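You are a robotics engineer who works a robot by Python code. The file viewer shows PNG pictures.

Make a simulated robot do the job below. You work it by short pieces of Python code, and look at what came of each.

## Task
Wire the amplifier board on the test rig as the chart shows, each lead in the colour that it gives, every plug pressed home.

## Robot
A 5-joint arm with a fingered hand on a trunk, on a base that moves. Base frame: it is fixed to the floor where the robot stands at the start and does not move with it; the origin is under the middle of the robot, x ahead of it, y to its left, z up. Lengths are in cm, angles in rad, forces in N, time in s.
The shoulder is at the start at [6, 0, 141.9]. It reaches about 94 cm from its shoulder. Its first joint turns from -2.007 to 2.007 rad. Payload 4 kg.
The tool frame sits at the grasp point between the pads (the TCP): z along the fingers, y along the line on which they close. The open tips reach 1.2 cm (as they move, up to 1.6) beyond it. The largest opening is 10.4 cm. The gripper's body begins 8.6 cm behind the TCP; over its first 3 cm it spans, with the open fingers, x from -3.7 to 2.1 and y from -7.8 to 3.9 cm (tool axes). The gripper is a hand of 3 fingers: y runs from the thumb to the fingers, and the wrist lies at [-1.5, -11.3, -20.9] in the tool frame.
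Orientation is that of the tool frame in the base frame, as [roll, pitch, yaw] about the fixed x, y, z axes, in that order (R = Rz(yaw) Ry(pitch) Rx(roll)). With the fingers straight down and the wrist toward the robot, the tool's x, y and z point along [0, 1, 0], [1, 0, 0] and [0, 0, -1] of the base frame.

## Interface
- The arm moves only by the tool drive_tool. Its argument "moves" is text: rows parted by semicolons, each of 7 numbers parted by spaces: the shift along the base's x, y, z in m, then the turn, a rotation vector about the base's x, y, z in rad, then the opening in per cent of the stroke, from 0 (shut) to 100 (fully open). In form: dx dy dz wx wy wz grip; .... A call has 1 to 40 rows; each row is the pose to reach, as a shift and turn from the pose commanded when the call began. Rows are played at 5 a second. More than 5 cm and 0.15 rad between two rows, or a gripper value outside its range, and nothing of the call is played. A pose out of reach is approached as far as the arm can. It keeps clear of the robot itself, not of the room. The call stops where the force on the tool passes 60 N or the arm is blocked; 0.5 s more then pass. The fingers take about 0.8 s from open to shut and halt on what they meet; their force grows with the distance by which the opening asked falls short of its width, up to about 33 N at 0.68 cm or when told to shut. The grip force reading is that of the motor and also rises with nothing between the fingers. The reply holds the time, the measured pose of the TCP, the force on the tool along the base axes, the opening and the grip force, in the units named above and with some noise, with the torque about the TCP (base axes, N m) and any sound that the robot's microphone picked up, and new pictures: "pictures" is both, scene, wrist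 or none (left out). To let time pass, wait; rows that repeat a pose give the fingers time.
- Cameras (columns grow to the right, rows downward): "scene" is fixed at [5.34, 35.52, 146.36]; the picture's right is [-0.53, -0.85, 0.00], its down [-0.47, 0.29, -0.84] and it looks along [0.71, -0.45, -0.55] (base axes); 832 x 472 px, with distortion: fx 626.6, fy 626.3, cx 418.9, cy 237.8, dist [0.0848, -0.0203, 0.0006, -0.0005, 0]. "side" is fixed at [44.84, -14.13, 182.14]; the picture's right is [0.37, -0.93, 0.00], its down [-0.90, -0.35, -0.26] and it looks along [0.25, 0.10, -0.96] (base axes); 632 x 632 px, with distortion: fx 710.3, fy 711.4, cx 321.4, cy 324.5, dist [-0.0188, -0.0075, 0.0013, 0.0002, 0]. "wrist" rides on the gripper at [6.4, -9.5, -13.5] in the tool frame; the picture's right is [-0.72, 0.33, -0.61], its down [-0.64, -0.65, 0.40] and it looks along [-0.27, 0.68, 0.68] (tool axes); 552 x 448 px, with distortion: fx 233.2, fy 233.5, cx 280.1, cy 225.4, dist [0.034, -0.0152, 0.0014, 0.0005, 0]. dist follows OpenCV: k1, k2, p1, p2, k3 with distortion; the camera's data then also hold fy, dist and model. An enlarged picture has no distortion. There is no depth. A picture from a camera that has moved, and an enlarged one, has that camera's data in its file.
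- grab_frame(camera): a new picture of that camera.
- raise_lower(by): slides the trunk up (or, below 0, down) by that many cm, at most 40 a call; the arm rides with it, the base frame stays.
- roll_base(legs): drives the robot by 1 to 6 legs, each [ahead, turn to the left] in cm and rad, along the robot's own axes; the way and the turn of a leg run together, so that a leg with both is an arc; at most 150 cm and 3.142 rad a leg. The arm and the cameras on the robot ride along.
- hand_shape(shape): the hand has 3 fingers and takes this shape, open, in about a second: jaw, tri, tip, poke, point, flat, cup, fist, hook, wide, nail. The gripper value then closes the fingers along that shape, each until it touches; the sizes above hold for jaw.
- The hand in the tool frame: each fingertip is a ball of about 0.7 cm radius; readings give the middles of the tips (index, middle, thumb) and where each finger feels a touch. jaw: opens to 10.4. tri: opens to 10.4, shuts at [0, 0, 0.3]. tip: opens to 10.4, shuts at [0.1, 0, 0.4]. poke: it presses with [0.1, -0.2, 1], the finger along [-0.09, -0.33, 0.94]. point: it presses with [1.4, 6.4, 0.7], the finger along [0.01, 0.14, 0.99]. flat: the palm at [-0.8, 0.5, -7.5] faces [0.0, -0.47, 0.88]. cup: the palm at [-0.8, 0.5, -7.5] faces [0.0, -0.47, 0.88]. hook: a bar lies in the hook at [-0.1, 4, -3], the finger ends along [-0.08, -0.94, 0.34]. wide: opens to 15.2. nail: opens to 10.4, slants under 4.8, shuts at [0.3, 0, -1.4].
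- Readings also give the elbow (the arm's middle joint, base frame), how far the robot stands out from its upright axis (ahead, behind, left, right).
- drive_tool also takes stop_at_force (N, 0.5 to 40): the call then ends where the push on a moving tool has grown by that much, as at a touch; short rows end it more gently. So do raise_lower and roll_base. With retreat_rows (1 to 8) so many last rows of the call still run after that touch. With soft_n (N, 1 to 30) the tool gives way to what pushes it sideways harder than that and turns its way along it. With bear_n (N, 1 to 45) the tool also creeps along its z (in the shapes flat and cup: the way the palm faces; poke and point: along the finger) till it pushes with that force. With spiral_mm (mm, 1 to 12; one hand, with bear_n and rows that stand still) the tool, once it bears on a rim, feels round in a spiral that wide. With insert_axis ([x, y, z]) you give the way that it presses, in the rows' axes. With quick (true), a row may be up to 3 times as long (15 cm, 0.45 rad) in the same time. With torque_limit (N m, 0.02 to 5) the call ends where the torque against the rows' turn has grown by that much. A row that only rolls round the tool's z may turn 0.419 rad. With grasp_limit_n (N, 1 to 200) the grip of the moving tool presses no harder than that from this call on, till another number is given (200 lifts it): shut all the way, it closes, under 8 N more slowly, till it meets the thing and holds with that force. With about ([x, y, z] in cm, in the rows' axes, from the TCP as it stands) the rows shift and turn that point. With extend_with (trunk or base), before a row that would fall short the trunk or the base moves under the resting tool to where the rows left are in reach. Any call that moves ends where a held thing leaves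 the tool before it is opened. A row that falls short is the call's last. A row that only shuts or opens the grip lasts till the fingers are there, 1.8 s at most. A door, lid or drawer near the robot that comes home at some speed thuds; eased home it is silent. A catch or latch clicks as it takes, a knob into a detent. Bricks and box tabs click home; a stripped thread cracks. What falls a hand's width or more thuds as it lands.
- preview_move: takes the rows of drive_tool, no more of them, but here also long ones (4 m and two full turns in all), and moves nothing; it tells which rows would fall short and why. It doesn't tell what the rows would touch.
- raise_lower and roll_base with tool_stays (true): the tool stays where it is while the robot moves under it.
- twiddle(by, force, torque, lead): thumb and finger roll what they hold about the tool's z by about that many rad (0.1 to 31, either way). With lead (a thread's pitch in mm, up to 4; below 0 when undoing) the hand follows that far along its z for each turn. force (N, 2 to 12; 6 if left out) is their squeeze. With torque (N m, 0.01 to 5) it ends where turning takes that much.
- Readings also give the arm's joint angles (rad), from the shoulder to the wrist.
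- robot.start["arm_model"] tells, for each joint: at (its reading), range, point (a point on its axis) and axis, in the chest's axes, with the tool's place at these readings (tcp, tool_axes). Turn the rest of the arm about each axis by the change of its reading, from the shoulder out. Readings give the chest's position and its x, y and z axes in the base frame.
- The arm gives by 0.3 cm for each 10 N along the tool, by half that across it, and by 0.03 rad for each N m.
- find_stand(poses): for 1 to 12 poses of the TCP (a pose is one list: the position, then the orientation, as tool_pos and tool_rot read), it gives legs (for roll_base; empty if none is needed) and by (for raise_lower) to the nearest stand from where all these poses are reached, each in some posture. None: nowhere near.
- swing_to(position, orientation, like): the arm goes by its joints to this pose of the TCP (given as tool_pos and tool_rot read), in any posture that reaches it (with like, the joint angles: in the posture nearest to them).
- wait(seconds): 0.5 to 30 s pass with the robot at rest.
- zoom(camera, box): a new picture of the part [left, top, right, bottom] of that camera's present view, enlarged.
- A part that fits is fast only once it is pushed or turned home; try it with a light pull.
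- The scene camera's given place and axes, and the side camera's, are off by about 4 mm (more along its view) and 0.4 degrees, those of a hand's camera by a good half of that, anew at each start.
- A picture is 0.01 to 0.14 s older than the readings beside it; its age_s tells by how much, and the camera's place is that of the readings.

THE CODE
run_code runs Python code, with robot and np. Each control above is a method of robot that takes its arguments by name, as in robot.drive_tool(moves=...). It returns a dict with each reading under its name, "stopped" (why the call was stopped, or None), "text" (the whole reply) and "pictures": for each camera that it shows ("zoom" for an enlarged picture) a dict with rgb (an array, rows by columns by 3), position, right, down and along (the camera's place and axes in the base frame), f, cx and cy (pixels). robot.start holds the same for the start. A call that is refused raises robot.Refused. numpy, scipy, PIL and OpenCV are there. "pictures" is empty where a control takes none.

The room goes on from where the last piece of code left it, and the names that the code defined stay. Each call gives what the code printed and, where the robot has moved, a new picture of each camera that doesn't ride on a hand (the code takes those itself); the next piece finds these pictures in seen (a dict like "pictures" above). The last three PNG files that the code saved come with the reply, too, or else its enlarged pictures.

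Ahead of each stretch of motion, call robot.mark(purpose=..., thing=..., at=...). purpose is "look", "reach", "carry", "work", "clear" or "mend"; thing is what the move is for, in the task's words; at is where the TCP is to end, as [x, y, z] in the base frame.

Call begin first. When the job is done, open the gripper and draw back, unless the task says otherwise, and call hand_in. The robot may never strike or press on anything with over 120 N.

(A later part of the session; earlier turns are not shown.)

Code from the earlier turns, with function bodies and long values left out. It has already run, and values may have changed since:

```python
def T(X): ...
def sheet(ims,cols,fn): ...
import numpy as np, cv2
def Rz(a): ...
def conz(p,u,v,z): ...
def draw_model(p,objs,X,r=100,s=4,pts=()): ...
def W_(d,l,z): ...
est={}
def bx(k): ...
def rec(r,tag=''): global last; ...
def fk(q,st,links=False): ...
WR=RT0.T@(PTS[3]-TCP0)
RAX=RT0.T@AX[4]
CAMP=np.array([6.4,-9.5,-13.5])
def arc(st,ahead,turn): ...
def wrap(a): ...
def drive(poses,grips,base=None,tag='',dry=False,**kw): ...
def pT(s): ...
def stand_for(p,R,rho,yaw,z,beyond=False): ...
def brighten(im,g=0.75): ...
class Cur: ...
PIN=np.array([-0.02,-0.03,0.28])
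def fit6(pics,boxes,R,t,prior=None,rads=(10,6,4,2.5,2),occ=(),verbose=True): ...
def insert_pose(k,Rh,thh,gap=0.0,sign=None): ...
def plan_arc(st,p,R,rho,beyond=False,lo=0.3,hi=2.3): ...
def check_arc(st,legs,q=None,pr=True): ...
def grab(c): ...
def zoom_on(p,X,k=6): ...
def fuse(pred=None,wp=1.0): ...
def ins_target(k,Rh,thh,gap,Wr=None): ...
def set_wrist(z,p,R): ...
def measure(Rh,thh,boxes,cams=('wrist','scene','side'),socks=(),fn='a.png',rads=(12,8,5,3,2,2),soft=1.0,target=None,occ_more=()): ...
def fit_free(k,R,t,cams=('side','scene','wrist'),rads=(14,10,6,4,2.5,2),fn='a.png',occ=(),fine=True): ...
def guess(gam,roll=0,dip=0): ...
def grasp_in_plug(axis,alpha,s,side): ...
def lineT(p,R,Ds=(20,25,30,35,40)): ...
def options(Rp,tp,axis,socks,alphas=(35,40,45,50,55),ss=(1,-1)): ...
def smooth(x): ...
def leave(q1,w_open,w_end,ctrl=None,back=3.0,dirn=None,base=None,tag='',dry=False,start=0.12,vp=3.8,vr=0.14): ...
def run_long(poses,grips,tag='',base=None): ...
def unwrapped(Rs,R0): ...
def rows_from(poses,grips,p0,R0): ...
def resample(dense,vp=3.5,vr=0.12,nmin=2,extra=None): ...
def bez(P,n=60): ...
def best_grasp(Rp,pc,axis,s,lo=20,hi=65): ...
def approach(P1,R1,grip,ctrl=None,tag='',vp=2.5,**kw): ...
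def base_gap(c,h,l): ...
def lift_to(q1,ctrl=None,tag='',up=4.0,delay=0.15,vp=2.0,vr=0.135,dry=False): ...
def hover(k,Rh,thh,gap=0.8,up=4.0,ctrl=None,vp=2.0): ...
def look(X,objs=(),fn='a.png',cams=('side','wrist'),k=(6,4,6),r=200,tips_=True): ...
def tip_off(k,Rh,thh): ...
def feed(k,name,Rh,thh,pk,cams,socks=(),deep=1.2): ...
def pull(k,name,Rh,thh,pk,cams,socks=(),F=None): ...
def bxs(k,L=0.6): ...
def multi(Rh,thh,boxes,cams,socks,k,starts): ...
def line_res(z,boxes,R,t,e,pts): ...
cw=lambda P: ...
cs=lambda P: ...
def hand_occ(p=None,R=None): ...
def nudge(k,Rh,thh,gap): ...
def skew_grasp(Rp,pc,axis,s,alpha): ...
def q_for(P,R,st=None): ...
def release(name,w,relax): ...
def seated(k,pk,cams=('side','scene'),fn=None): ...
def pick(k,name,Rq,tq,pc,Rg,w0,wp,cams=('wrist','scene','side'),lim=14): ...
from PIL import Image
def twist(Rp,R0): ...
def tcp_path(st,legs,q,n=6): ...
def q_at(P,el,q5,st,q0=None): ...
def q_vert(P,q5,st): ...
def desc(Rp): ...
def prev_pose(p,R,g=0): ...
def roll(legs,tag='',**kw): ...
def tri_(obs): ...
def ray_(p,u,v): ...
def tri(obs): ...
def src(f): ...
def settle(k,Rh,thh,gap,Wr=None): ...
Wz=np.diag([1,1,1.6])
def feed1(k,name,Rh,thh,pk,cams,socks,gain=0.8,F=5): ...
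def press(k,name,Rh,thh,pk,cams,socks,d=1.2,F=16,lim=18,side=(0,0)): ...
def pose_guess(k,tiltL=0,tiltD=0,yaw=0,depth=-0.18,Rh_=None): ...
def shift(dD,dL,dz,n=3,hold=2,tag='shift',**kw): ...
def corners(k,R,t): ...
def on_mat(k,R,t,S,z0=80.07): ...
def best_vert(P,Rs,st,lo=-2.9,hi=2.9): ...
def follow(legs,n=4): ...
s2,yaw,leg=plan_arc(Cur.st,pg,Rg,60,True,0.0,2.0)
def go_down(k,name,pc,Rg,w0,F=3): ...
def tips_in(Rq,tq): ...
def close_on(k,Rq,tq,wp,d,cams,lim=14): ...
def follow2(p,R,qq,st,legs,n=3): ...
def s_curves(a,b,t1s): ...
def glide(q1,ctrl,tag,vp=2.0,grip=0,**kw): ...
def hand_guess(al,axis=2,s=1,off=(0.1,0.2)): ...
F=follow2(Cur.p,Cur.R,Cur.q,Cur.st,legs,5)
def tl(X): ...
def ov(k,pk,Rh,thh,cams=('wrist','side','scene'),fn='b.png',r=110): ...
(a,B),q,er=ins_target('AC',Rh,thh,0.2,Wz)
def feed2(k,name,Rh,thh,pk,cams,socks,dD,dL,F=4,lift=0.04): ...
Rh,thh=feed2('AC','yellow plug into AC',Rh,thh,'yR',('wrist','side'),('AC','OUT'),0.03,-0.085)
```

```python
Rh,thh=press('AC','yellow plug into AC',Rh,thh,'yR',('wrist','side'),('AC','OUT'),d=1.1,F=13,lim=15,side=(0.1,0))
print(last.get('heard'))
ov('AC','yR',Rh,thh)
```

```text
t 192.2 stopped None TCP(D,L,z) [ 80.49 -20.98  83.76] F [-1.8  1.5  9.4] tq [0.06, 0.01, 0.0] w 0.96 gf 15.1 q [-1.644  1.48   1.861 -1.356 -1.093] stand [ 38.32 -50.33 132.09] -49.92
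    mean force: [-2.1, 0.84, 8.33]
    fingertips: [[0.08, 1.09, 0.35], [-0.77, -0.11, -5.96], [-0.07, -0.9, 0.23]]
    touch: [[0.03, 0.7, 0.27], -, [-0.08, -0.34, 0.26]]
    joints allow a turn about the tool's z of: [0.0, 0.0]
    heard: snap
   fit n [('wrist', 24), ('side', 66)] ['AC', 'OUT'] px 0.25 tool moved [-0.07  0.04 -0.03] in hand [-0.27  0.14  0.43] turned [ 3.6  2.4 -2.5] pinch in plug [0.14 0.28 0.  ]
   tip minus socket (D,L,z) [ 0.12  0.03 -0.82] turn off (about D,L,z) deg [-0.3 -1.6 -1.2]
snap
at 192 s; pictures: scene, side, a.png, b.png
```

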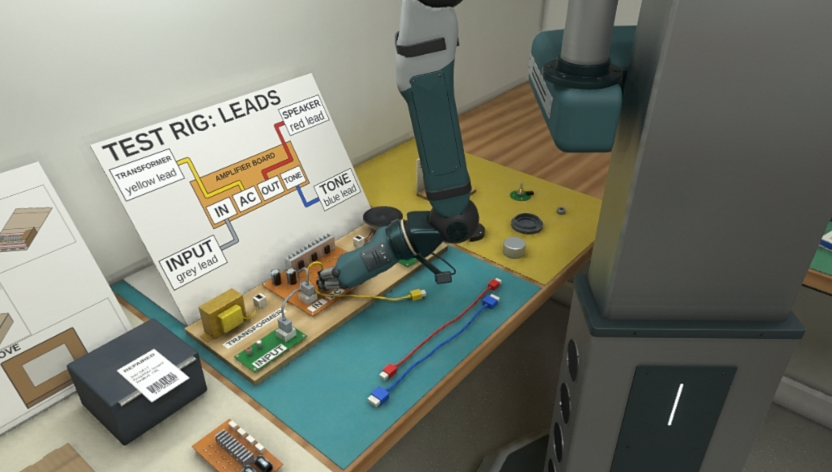

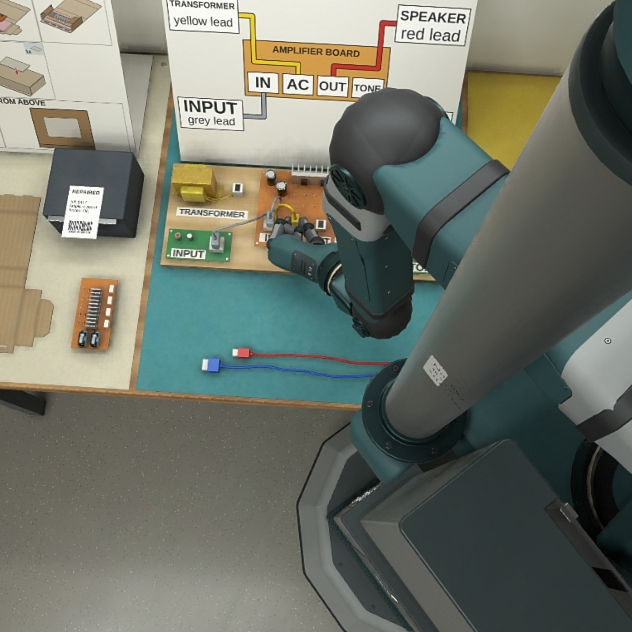

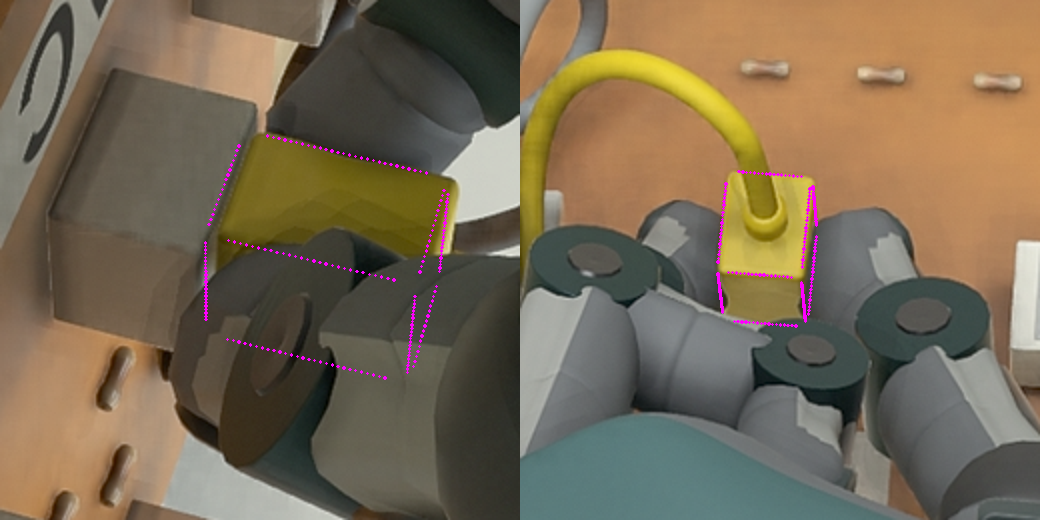

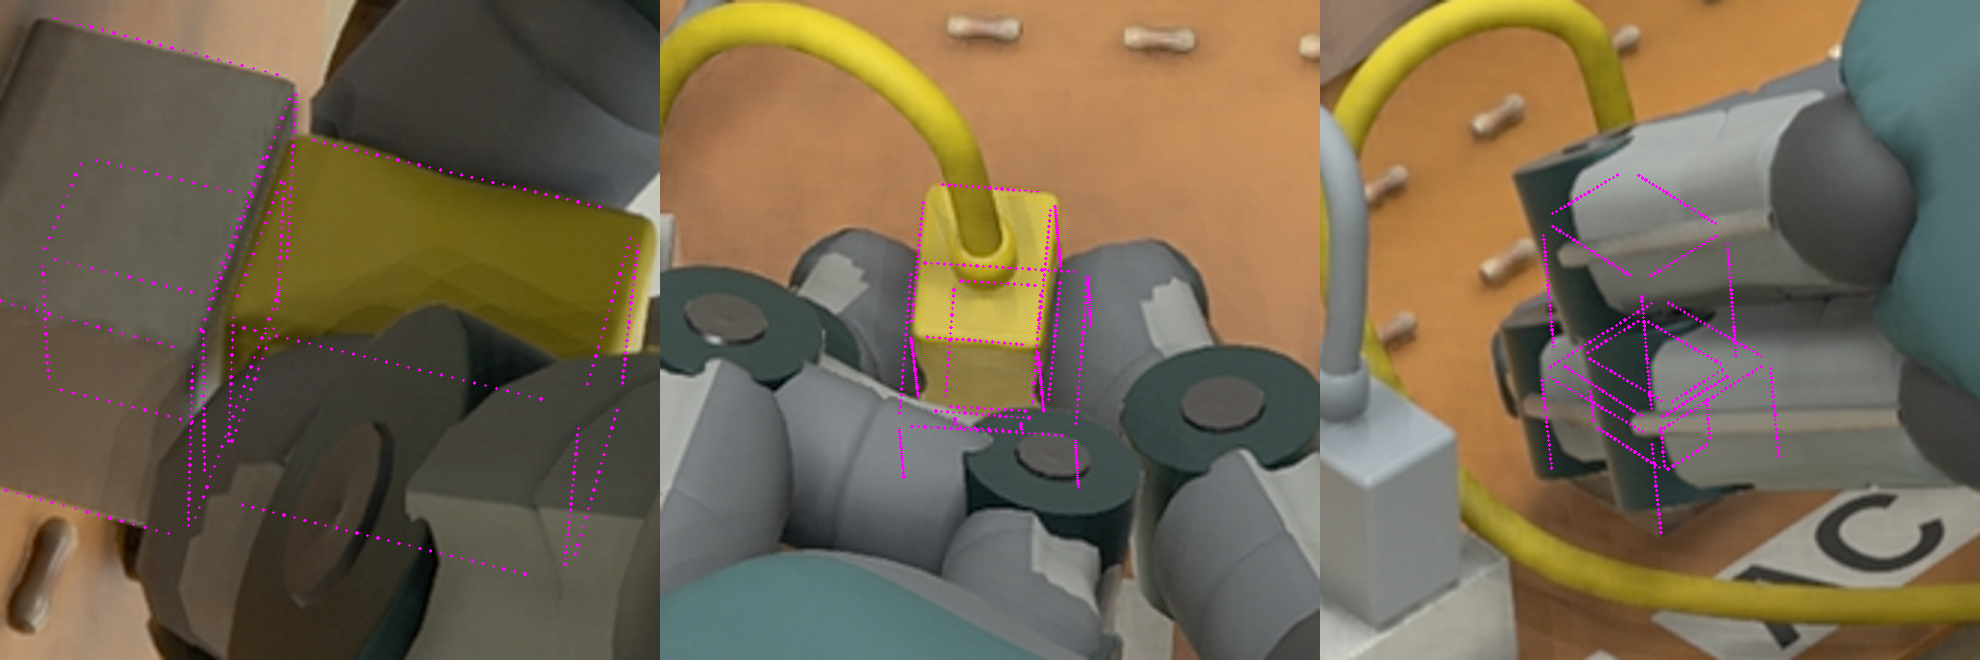

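```python
Rh,thh=pull('AC','yellow plug in AC',Rh,thh,'yR',('wrist','side'),('AC','OUT'))
C=grab('scene')
z=zoom_on(C,W_(69,-30,81),6); Image.fromarray(z['rgb']).save('b.png')
Rq,tq=fit_free('yL',guess(-120,90,0),conz(C,418,294,80.8),cams=('scene',),fn='c.png',fine=False)
```

```text
t 193.5 stopped None TCP(D,L,z) [ 80.61 -21.03  84.1 ] F [ 2.2 -0.2 -7. ] tq [-0.06, -0.01, 0.06] w 0.95 gf 14.6 q [-1.646  1.464  1.874 -1.349 -1.093] stand [ 38.39 -50.41 131.98] -50.04
    mean force: [1.16, -0.22, -8.49]
    fingertips: [[0.06, 0.93, 0.28], [-0.77, -0.11, -5.96], [0.24, -1.04, 0.14]]
    touch: [[0.04, 0.56, 0.27], -, [0.13, -0.52, 0.22]]
    joints allow a turn about the tool's z of: [0.0, 0.0]
   fit n [('wrist', 22), ('side', 75)] ['AC', 'OUT'] px 0.26 tool moved [-0.11  0.06  0.02] in hand [-0.04 -0.01  0.5 ] turned [-2.1  1.   3.7] pinch in plug [-0.02  0.34 -0.02]
   tip minus socket (D,L,z) [ 0.07  0.09 -0.71] turn off (about D,L,z) deg [ 3.7 -0.3 -1.6]
   fit: n [178] median px 0.36 sd [0.26 0.16 0.24] [0.6 0.8 0.6]
   yL [ 68.51 -29.65  81.31] nose bearing -127.7, dip -7.5 width axis [-0.11  0.24  0.96] thickness axis [-0.79  0.57 -0.23]
at 194 s; pictures: scene, side, a.png, b.png, c.png
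```

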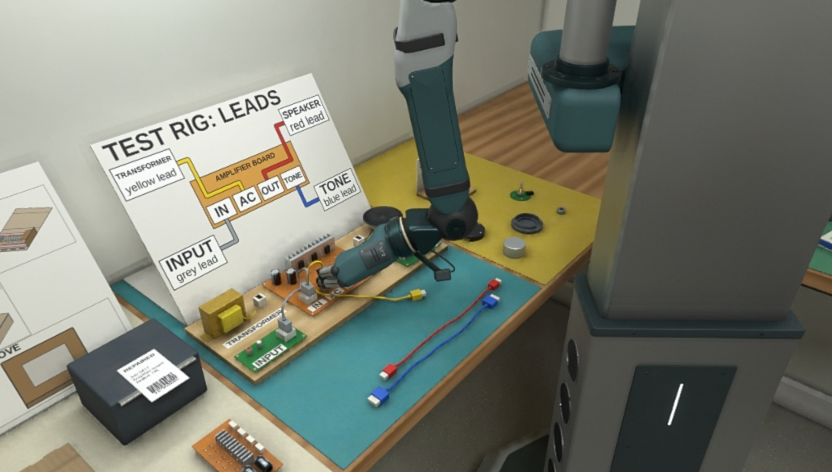

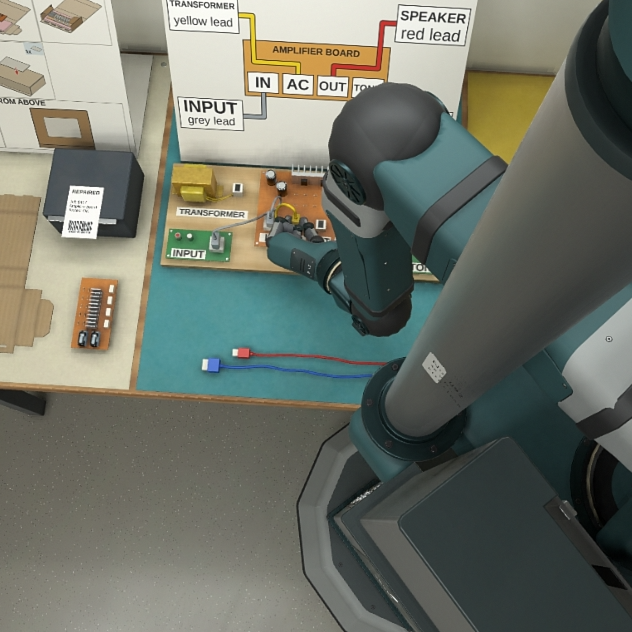

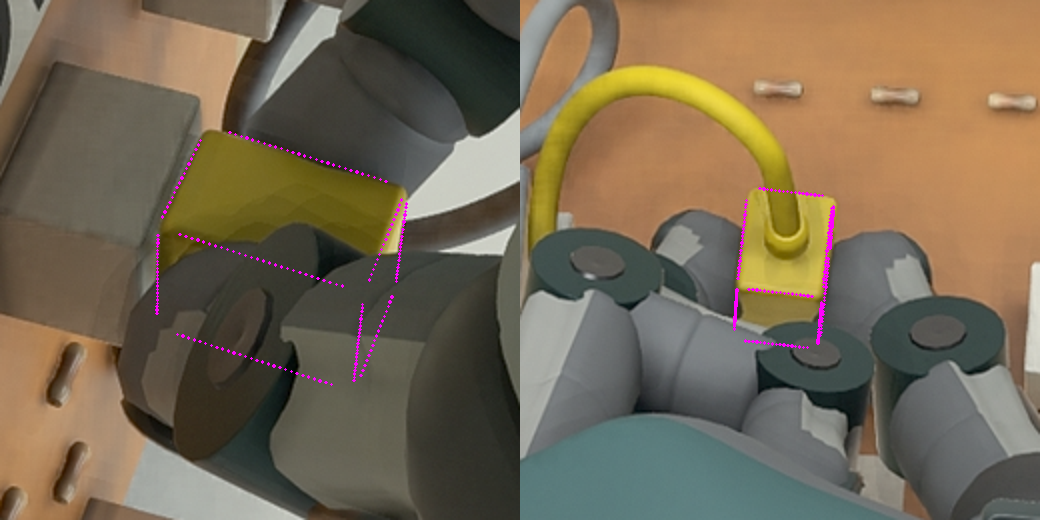

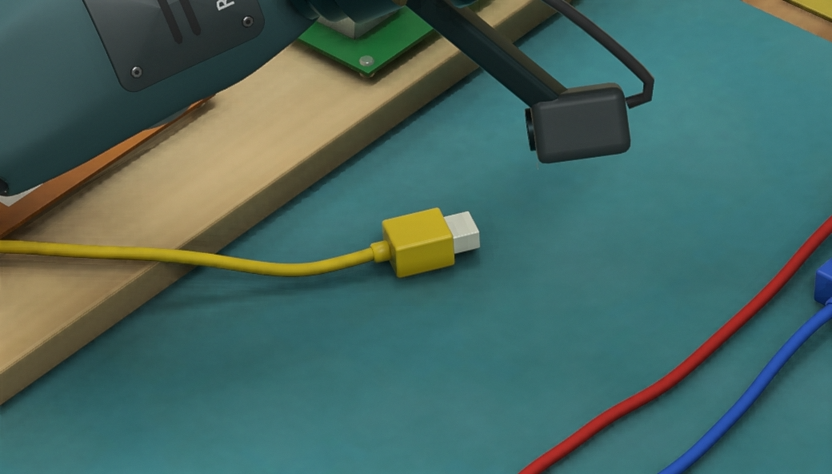

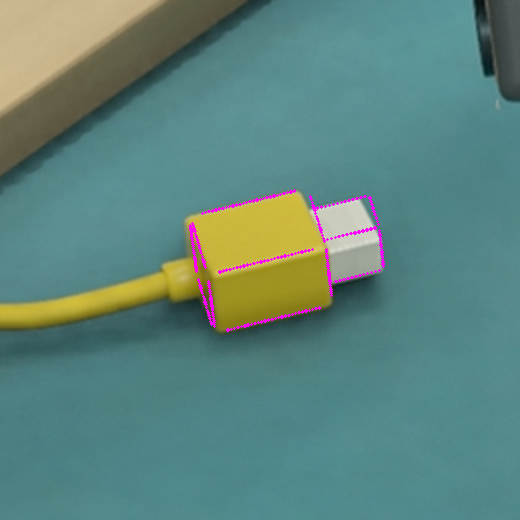

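```python
def fit_mat(k,g,rl,dip,t0,cam='scene'):
    S=grab(cam); z=zoom_on(S,t0,6); R,t=guess(g,rl,dip),t0.copy()
    for rads in ((14,10,6),(4,2.5,2)):
        R,t=fit6([z],bx(k),R,t,None,rads,[],False); t=on_mat(k,R,t,S,80.03)
    a=T(R[:,0]); print(T(t).round(2),'bearing %.1f dip %.1f'%(np.degrees(np.arctan2(a[1],a[0])),-np.degrees(np.arcsin(a[2]))),T(R[:,1]).round(2),T(R[:,2]).round(2))
    return R,t,draw_model(z,[(bx(k),R,t)],t,75,4)
o=[fit_mat('yL',-122,rl,0,conz(C,418,294,80.65)) for rl in (0,90)]
sheet([x[2] for x in o],2,'a.png')
Rq,tq=o[0][:2]
options(Rq,tq,1,('TR',),alphas=(40,50,58))
```

```text
[ 69.07 -30.26  80.64] bearing -123.2 dip -3.7 [ 0.84 -0.55  0.03] [0.01 0.07 1.  ]
[ 68.84 -30.06  80.9 ] bearing -127.9 dip -7.6 [-0.04  0.2   0.98] [-0.79  0.59 -0.16]
s 1 al 40 tilt 44 pick az   10.4B wrist [ 87. -23.  95.] cam [ 79. -31.  95.] | (20,-35;68) (25,-34;63) (30,-33;58) (35,-32;53) (40,-32;47)
           TR -1 az  -45.6  wrist [75.  4. 99.] cam [77.  3. 88.] | (20,60;78) (25,54;71) (30,49;64) (35,44;57) (40,39;50)
s 1 al 50 tilt 54 pick az   14.6B wrist [ 88. -21.  92.] cam [ 81. -29.  94.] | (20,-39;70) (25,-38;65) (30,-36;60) (35,-35;55) (40,-34;50)
           TR -1 az  -40.6  wrist [ 75.   1. 101.] cam [77.  2. 90.] | (20,48;72) (25,43;65) (30,39;59) (35,35;52) (40,31;46)
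s 1 al 58 tilt 62 pick az   17.0B wrist [ 89. -20.  90.] cam [ 82. -28.  93.] | (20,-41;72) (25,-40;67) (30,-38;62) (35,-36;56) (40,-35;51)
           TR -1 az  -35.3  wrist [ 75.  -2. 103.] cam [77.  1. 92.] | (20,37;67) (25,33;61) (30,30;55) (35,26;49) (40,23;42)
s -1 al 40 tilt 44 pick az  -74.7  wrist [ 67. -12.  97.] cam [ 69. -13.  86.] | (20,158;176) (25,139;157) (30,121;138) (35,103;119) (40,85;101)
           TR 1 az   45.3  wrist [ 75. -29.  96.] cam [ 77. -18.  98.] | (20,-84;78) (25,-79;71) (30,-74;63) (35,-69;56) (40,-64;49)
s -1 al 50 tilt 54 pick az  -79.3  wrist [ 68. -10.  94.] cam [ 69. -13.  83.] | (20,243;258) (25,217;231) (30,191;204) (35,164;178) (40,138;151)
           TR 1 az   40.3  wrist [ 75. -26.  99.] cam [ 77. -16.  99.] | (20,-73;72) (25,-69;65) (30,-64;59) (35,-60;52) (40,-56;45)
s -1 al 58 tilt 62 pick az  -81.9  wrist [69. -9. 92.] cam [ 69. -12.  81.] | (20,338;350) (25,303;315) (30,267;279) (35,232;243) (40,197;208)
           TR 1 az   35.0  wrist [ 75. -24. 101.] cam [ 77. -13.  99.] | (20,-62;67) (25,-59;61) (30,-55;54) (35,-52;48) (40,-48;42)
at 194 s; pictures: a.png
```

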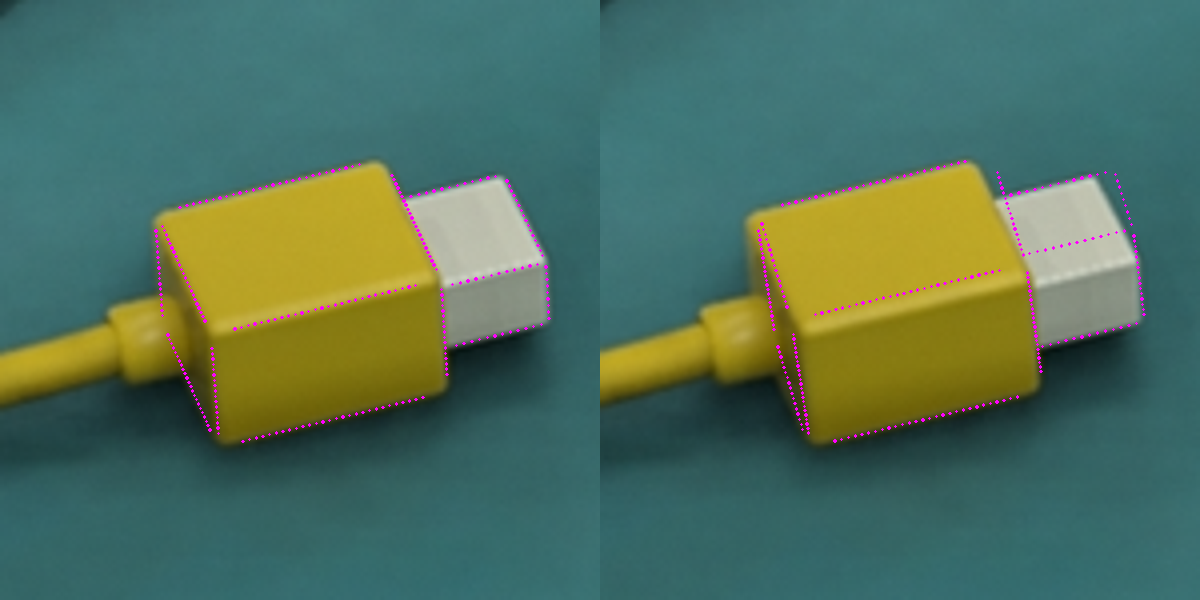

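```python
release('yellow plug in AC',1.75,0.35)
Gx=grasp_in_plug(1,np.radians(45),1,1); 
q1=best_vert(W_(69,-24,92),[Cur.R,Rq@Gx],Cur.st,-2.9,0); print(q1)
p1,R1=fk(q1,Cur.st)
poses,grips=leave(q1,1.75,2.4,back=3.5,dirn=W_(-0.6,-0.12,0.8),dry=True,start=0.25)
robot.mark(purpose='clear',thing='yellow plug in AC',at=p1.round(1).tolist())
run_long(poses[2:],grips[2:],'leave AC')
C=grab('scene'); z=zoom_on(C,W_(77,-24,83),3); Image.fromarray(z['rgb']).resize((1248,708)).save('a.png')
Image.fromarray(brighten(grab('wrist')['rgb'])).resize((1104,896)).save('b.png')
```

```text
t 194.4 stopped None TCP(D,L,z) [ 80.58 -21.16  83.92] F [ 0.2 -0.1 -0.9] tq [0.03, -0.02, -0.02] w 1.59 gf 0.1 q [-1.644  1.471  1.869 -1.353 -1.093] stand [ 38.35 -50.46 131.99] -50.01
    fingertips: [[0.12, 1.32, 0.37], [-0.77, -0.11, -5.96], [0.19, -1.39, 0.15]]
    joints allow a turn about the tool's z of: [0.0, 0.0]
[-1.797  0.957  1.885  0.3   -1.1  ]
17 [[81.0, -21.0, 84.0], [79.0, -21.0, 86.0], [75.0, -22.0, 90.0], [72.0, -23.0, 91.0], [69.0, -24.0, 92.0]]
t 197.8 stopped None TCP(D,L,z) [ 68.8  -23.88  92.23] F [ 0.3 -0.3 -0.3] tq [0.01, -0.03, 0.02] w 2.39 gf 0.0 q [-1.798  0.955  1.89   0.295 -1.103] stand [ 38.35 -50.44 132.04] -50.03
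    fingertips: [[-0.01, 1.94, 0.37], [-0.88, -0.44, -4.65], [-0.1, -2.01, 0.22]]
    joints allow a turn about the tool's z of: [0.0, 0.0]
    off aim [-0.15 -0.02  0.07] [ 0.09 -0.06  0.18]
at 198 s; pictures: scene, side, a.png, b.png
```

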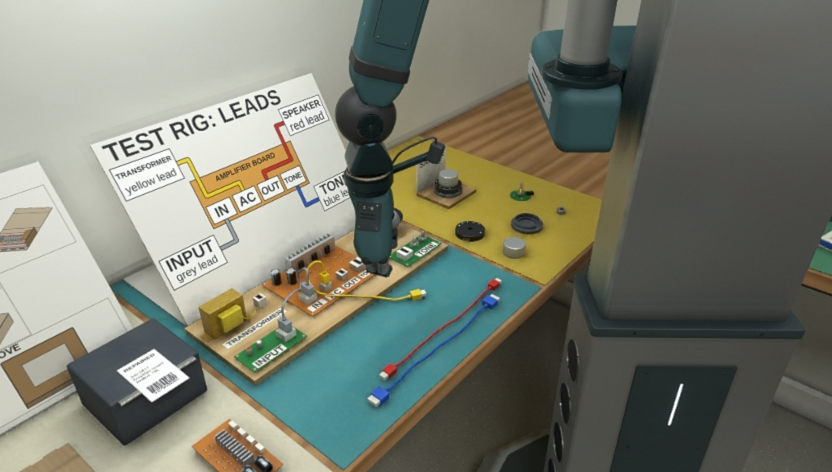

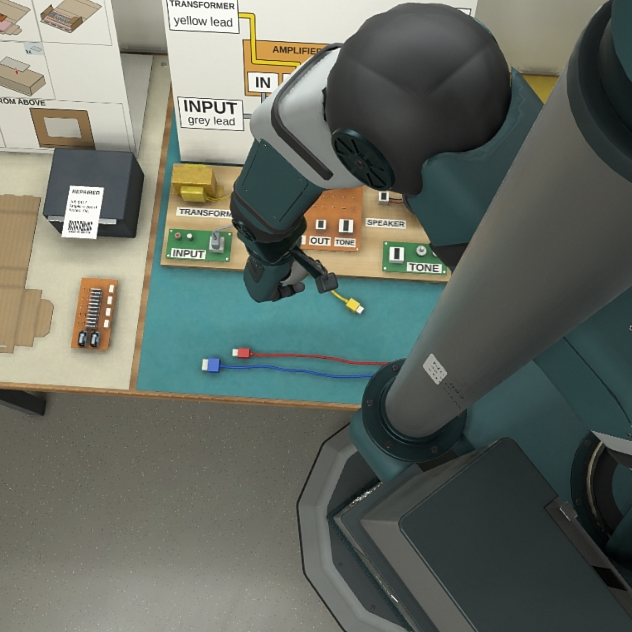

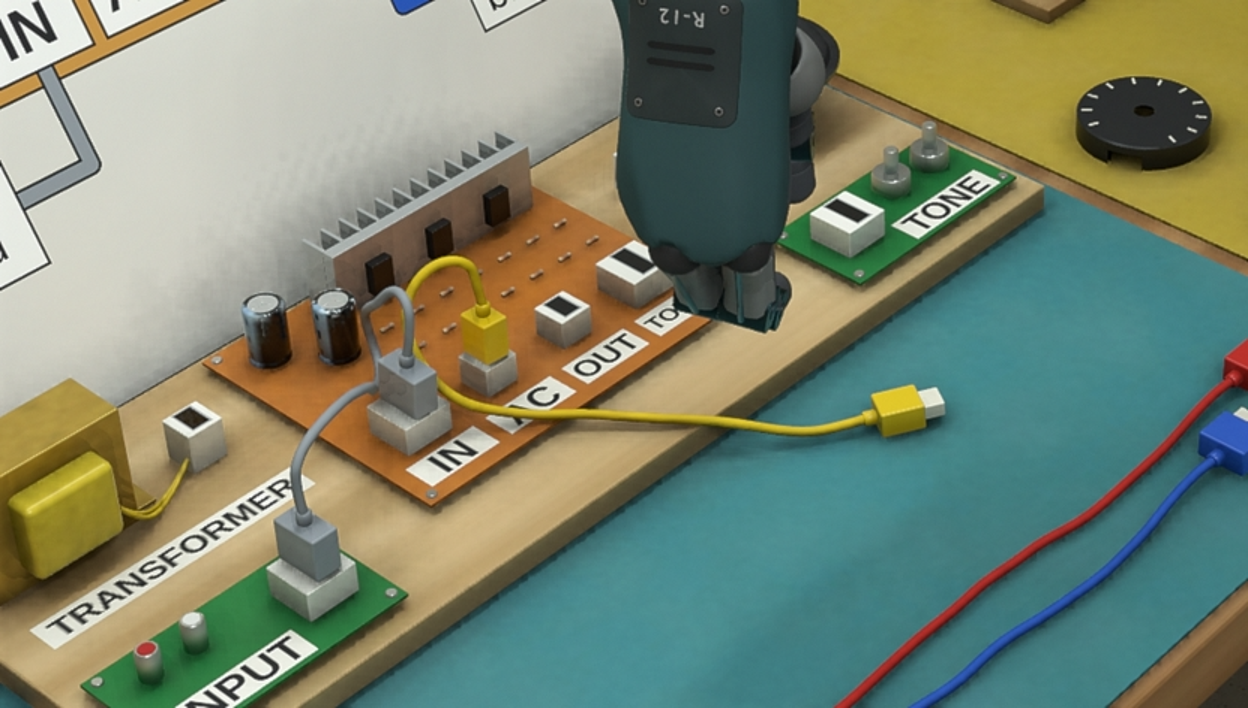

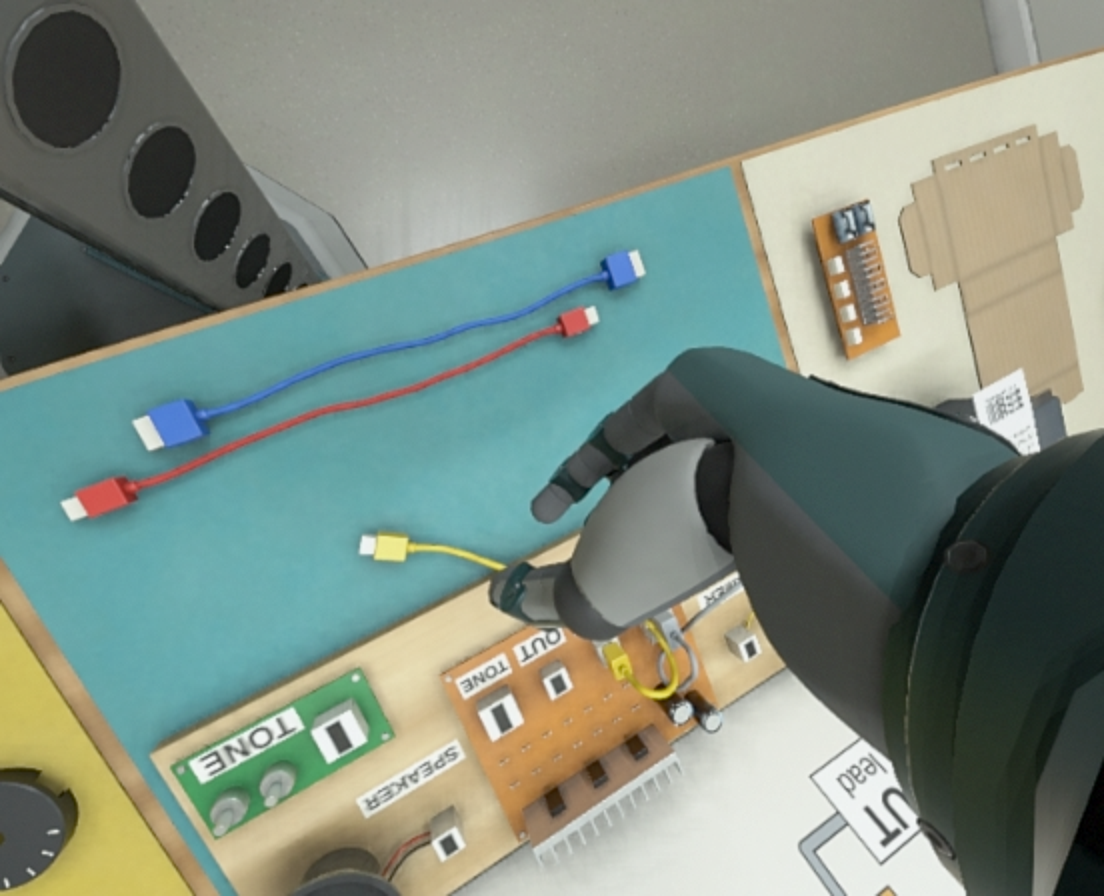

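```python
Rq,tq=fit_free('yL',Rq,tq,cams=('side','scene','wrist'),rads=(10,6,4,2.5,2),fn='a.png')
ims=seated('AC','yR',cams=('scene',)) if False else None
WRv=np.array(WR,float)
HM=[(WRv,4.4)]+[(WRv+RAX*s,r) for s,r in ((3,3.6),(5.5,3.5),(7.5,3.4),(9,3.0))]
HM+=[(np.array(c,float),r) for c,r in (((-1.6,-4.0,-11.8),2.4),((-2.1,-2.2,-11.0),1.7),((-0.2,-2.2,-11.0),1.9),((-2.1,-0.3,-9.3),1.6),((0.3,-0.3,-9.3),1.7),((-2.1,1.5,-7.8),1.5),((0.5,1.5,-7.8),1.5),((-1.6,2.6,-6.4),1.1),((0.7,2.6,-6.4),1.1),
   ((0.2,-3.9,-8.5),1.9),((0.1,-3.2,-6.5),1.6),((0.1,-2.6,-4.7),1.25))]
HM+=[(np.array(CAMP,float)+np.array([0.27,-0.68,-0.68])*s,1.5) for s in (0.8,2.2)]
def hand_spheres(p,R): return [(p+R@c,r) for c,r in HM]+hand_occ(p,R)
def proj_(z,X):
    v=X-np.array(z['position'],float); d=v@np.array(z['along']); return z['cx']+z['f']*(v@np.array(z['right']))/d,z['cy']+z['f']*(v@np.array(z['down']))/d,z['f']/d
import cv2
def draw_hand(z,p,R,k=2):
    im=cv2.resize(brighten(z['rgb']),None,fx=k,fy=k,interpolation=cv2.INTER_CUBIC)
    for X,r in hand_spheres(p,R):
        u,v,s=proj_(z,X); cv2.circle(im,(int(u*k),int(v*k)),int(r*s*k),(0,255,0),1)
    return im
X=Cur.p+Cur.R@np.array([0,-4,-10.])
Image.fromarray(draw_hand(zoom_on(grab('scene'),X,2.2),Cur.p,Cur.R)).save('b.png')
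Image.fromarray(draw_hand(zoom_on(grab('side'),X,3),Cur.p,Cur.R)).save('c.png')
```

```text
fit: n [199, 193] median px 0.16 sd [0.   0.   0.01] [0.4 0.4 0.2]
   fit: n [197, 194, 167] median px 0.21 sd [0.   0.   0.01] [0.3 0.4 0.2]
   yL [ 69.07 -30.24  80.66] nose bearing -122.4, dip -2.7 width axis [ 0.85 -0.53  0.02] thickness axis [0.01 0.05 1.  ]
at 198 s; pictures: a.png, b.png, c.png
```

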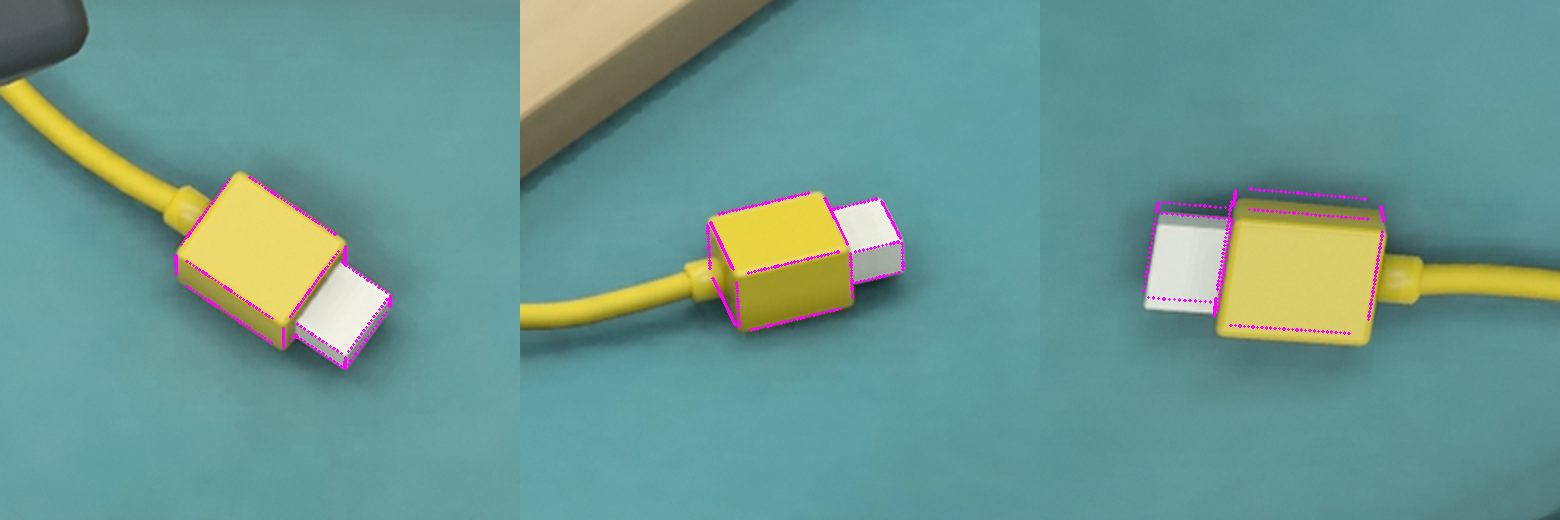

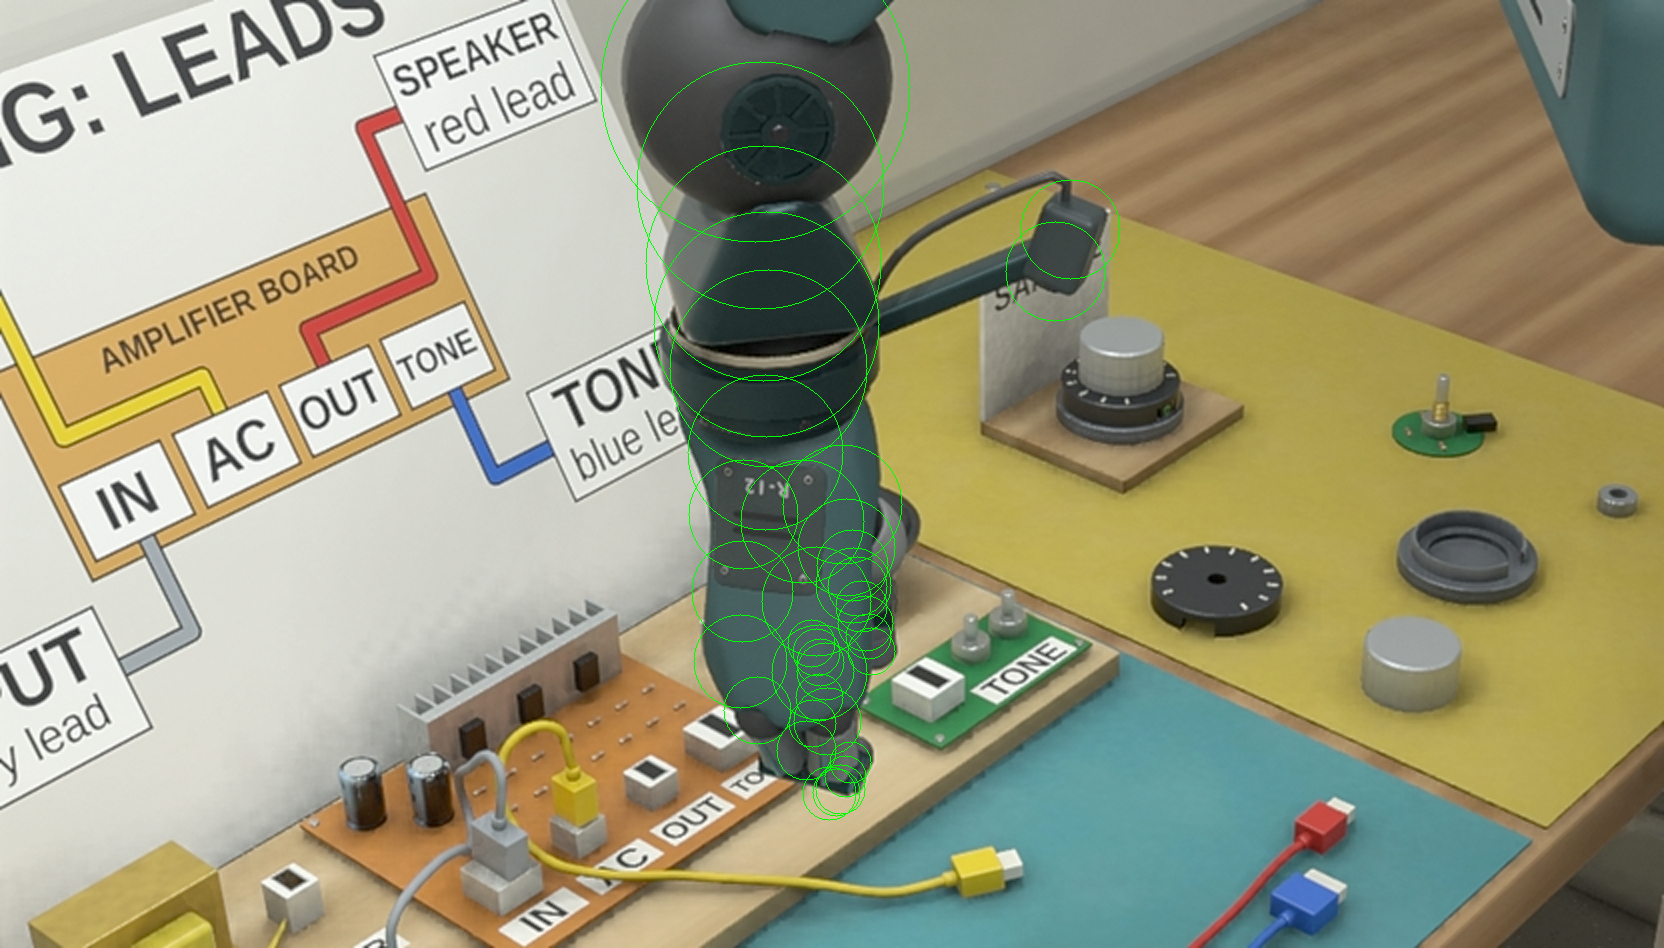

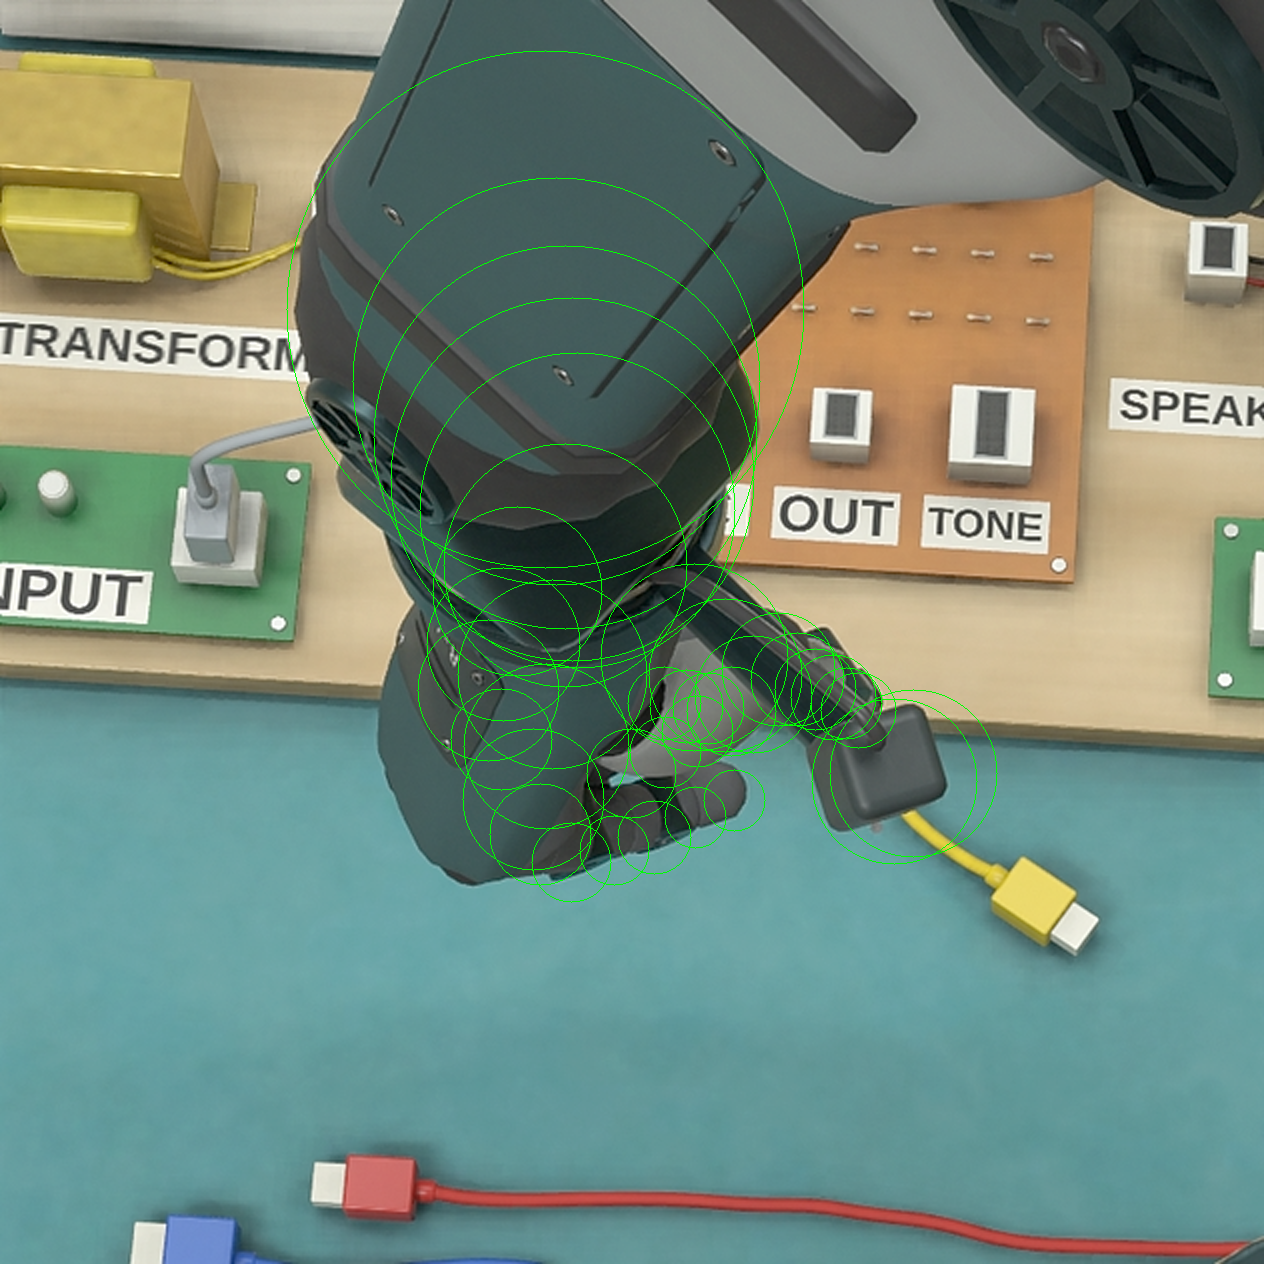

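```python
HM+=[(np.array(c,float),r) for c,r in (((-2.0,2.5,-7.8),1.5),((0.4,2.5,-7.8),1.5),((-2.0,1.0,-9.8),1.6),((0.3,-4.4,-6.2),1.4),((0.3,-5.2,-8.5),1.9))]
OB={'mat':(54,110,-80,60,70,80.07),'rig':(73.55,91,-45.5,-0.5,79,81.3),'amp':(77.6,90,-31,-14.6,79,81.6),'core':(84.4,87,-7.8,-2.1,79,87),'coil':(83.2,88.2,-6.6,-3.2,79,85.9),
 'caps':(86.2,89.2,-19.3,-15.8,79,84.6),'sink':(88,90.3,-30,-20,79,85),'speaker':(83,89.5,-44.5,-37.5,79,85),'pots':(76.2,78,-43.5,-39.4,79,84)}
for k in ('INPUT','IN','AC','OUT','TONEa','TONE','TR','SP'):
    c=T(est[k][:3]); h=bx(k)[0][1]; OB['s'+k]=(c[0]-h[0],c[0]+h[0],c[1]-h[1],c[1]+h[1],79,82.93) if False else (c[0]-max(h[:2]),c[0]+max(h[:2]),c[1]-max(h[:2]),c[1]+max(h[:2]),79,82.93)
def plugged(k,w):
    c=T(est[k][:3]); OB['p'+k]=(c[0]-w/2,c[0]+w/2,c[1]-0.54,c[1]+0.54,79,84.72); OB['r'+k]=(c[0]-0.3,c[0]+0.3,c[1]-0.3,c[1]+0.3,79,85.5)
plugged('INPUT',1.97); plugged('IN',1.97); plugged('AC',1.38)
def fingers(w):
    i=np.array([0.08,w/2+0.5,0.3]); t=np.array([0.05,-w/2-0.52,0.22]); e=(w-1.08)/2
    return [(i,0.68),(t,0.72),(i+[0.1,0.5,-0.9],0.7),(np.array([0.35,1.75+0.7*e,-1.6]),0.85),(np.array([0.4,2.3+0.5*e,-2.45]),0.75),(np.array([0.45,2.85+0.35*e,-3.3]),0.95),(np.array([0.6,2.8+0.2*e,-4.8]),0.9),
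      (t+[0,-0.25,-0.8],0.78),(t+[0,-0.5,-1.6],0.93),(t+[0,-0.9,-2.7],0.9),(t+[0,-1.4,-3.8],1.05),
      (np.array([-1.05,2.7,-3.0]),0.95),(np.array([-0.95,1.2,-3.0]),0.8),(np.array([-0.9,-0.3,-3.2]),0.9),(np.array([-0.9,-0.3,-4.8]),0.75),(np.array([-1.3,2.7,-4.8]),0.9)]
def clear(p,R,w,n=4,skip=()):
    out={}
    for c,r in HM+fingers(w):
        X=T(p+R@c)
        for k,b in OB.items():
            if k in skip: continue
            lo,hi=np.array(b[::2]),np.array(b[1::2]); d=np.linalg.norm(np.maximum(0,np.maximum(lo-X,X-hi)))-r
            if k not in out or d<out[k][0]: out[k]=(d,c)
        d=(92.5+(X[2]-80)*0.3-X[0])*0.958-r
        if 'chart' not in out or d<out['chart'][0]: out['chart']=(d,c)
    return ' '.join('%s %.1f@z%.0f'%(k,v[0],v[1][2]) for k,v in sorted(out.items(),key=lambda kv:kv[1][0])[:n])
print(bx('AC'))
Rf=guess(-122.4)
for al,sk in ((48,0),(52,0),(55,0),(55,-5),(58,-5),(58,-10)):
    G=grasp_in_plug(1,np.radians(al),1,1); R=Rz(np.radians(sk))@Rf@G; p=tq*[1,1,0]+[0,0,80.8]-R@PIN
    print(al,sk,clear(p,R,2.2,5,('mat',)),'|',lineT(p,R)[:9])
    pI,RI=insert_pose('TR',G.T,PIN-G.T@[0,0,0.22],-0.7,-1); print('      TR',clear(pI,RI,1.38,3,('sTR',)),lineT(pI,RI)[:9],lineT(pI,RI).split('|')[1])
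```

```text
[(array([ 0. ,  0. , -0.6]), array([0.735, 0.735, 0.6  ]), 0.0, 'nobot'), (array([0.   , 0.   , 0.064]), array([0.566, 0.363, 0.   ]), 0.0, 'top')]
48 0 rig 1.0@z-2 rAC 1.4@z-14 pAC 1.9@z-14 sOUT 2.9@z-12 sTONEa 3.0@z-8 | az   12.2
      TR core -0.1@z-5 coil 0.9@z-5 rig 1.8@z0 az  -41.8  (20,50;73) (25,46;67) (30,42;60) (35,37;53) (40,33;47)
52 0 rAC 0.5@z-14 rig 0.9@z-2 pAC 1.0@z-14 sOUT 2.2@z-12 sAC 2.5@z-12 | az   13.9
      TR core 0.0@z-5 coil 1.2@z-5 rig 1.8@z0 az  -39.4  (20,45;71) (25,41;64) (30,37;58) (35,33;51) (40,29;45)
55 0 rAC -0.2@z-14 pAC 0.3@z-14 rig 0.7@z-4 sOUT 1.6@z-12 sAC 1.9@z-12 | az   15.0
      TR core 0.2@z-5 coil 1.5@z-5 rig 1.8@z0 az  -37.4  (20,41;69) (25,38;63) (30,34;56) (35,30;50) (40,26;44)
55 -5 rAC 0.5@z-14 rig 0.7@z-2 pAC 0.9@z-14 sOUT 1.3@z-12 sink 2.0@z-19 | az   10.0
      TR core 0.2@z-5 coil 1.5@z-5 rig 1.8@z0 az  -37.4  (20,41;69) (25,38;63) (30,34;56) (35,30;50) (40,26;44)
58 -5 rAC -0.1@z-14 pAC 0.2@z-14 rig 0.6@z-4 sOUT 0.7@z-12 sink 1.1@z-19 | az   11.0
      TR core 0.4@z-5 coil 1.7@z-5 rig 1.8@z0 az  -35.3  (20,37;67) (25,34;61) (30,30;55) (35,27;49) (40,23;42)
58 -10 rig 0.5@z-8 sOUT 0.6@z-12 sink 0.9@z-19 rAC 1.0@z-14 chart 1.0@z-21 | az    6.0
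      TR core 0.4@z-5 coil 1.7@z-5 rig 1.8@z0 az  -35.3  (20,37;67) (25,34;61) (30,30;55) (35,27;49) (40,23;42)
at 198 s; pictures: none, as the robot has not moved
```

```python
G=grasp_in_plug(1,np.radians(53),1,1); Rg=Rz(np.radians(-3))@Rf@G; pc=tq*[1,1,0]+[0,0,80.8]-0.12*Rf[:,0]; pg=pc-Rg@PIN
s2,yaw,leg=plan_arc(Cur.st,pg,Rg,56,True,0.3,2.3); s2l=s2.copy(); s2l[2]=121
print(pT(s2),np.round(leg,2),q_for(pg,Rg,s2l)); check_arc(Cur.st,[leg])
F=follow2(Cur.p,Cur.R,Cur.q,Cur.st,[leg],5); print(F.round(2))
```

```text
Traceback (most recent call last):
  File "code127", line 2, in <module>
    s2,yaw,leg=plan_arc(Cur.st,pg,Rg,56,True,0.3,2.3); s2l=s2.copy(); s2l[2]=121
               ~~~~~~~~^^^^^^^^^^^^^^^^^^^^^^^^^^^^^^
ValueError: f(a) and f(b) must have different signs
at 198 s; pictures: none, as the robot has not moved
```

```python
def one_arc(st,p,R,rho,beyond,yaws=np.radians(np.arange(-20,125,0.25))):
    best=None
    for y in yaws:
        s=stand_for(p,R,rho,y,st[2],beyond); t=wrap(s[3]-st[3]); d=arc(st,1.0,t)[:2]-st[:2]; v=s[:2]-st[:2]
        l=v@d/(d@d); e=np.linalg.norm(v-l*d)
        if best is None or e<best[0]: best=(e,s,y,(l,t))
    return best
for rho in (52,54,56,58):
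    e,s2,yaw,leg=one_arc(Cur.st,pg,Rg,rho,True); s2l=s2.copy(); s2l[2]=121
    print(rho,round(e,2),pT(s2),np.degrees(yaw).round(),np.round(leg,2),q_for(pg,Rg,s2l)); check_arc(Cur.st,[leg])
    print(follow2(Cur.p,Cur.R,Cur.q,Cur.st,[leg],3).round(2)[:,0])
```

```text
out of reach by 5.175569115927021
52 5.13 [  40.07  -26.82  132.09 -113.48] 125.0 [-24.35  -1.11] [-1.955  1.216  1.569  1.322 -3.002]
   end [  35.    -27.55  132.09 -113.48] clearance leg, mast-table, mast-table2 [ 7.  -0.4 24.7] 
[-1.95 -1.95 -1.95]
   out of reach by 5.616908496180543
54 3.13 [  38.11  -27.21  132.09 -113.48] 125.0 [-24.24  -1.11] [-1.955  1.244  1.486  1.377 -3.002]
   end [  35.01  -27.66  132.09 -113.48] clearance leg, mast-table, mast-table2 [ 7.  -0.4 24.7] 
[-1.95 -1.95 -1.95]
   out of reach by 6.0582478764340975
56 1.14 [  36.15  -27.6   132.09 -113.48] 125.0 [-24.12  -1.11] [-1.955  1.275  1.397  1.434 -3.002]
   end [  35.03  -27.76  132.09 -113.48] clearance leg, mast-table, mast-table2 [ 7.  -0.4 24.7] 
[-1.95 -1.95 -1.95]
   out of reach by 1.4250564481097427
58 0.01 [  33.43  -27.72  132.09 -105.73] 117.0 [-24.18  -0.97] [-1.955  1.368  1.209  1.592 -3.002]
   end [  33.43  -27.72  132.09 -105.73] clearance leg, mast-table, mast-table2 [ 7.   2.6 24.6] 
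[-1.93 -1.95 -1.95]
at 198 s; pictures: none, as the robot has not moved
```

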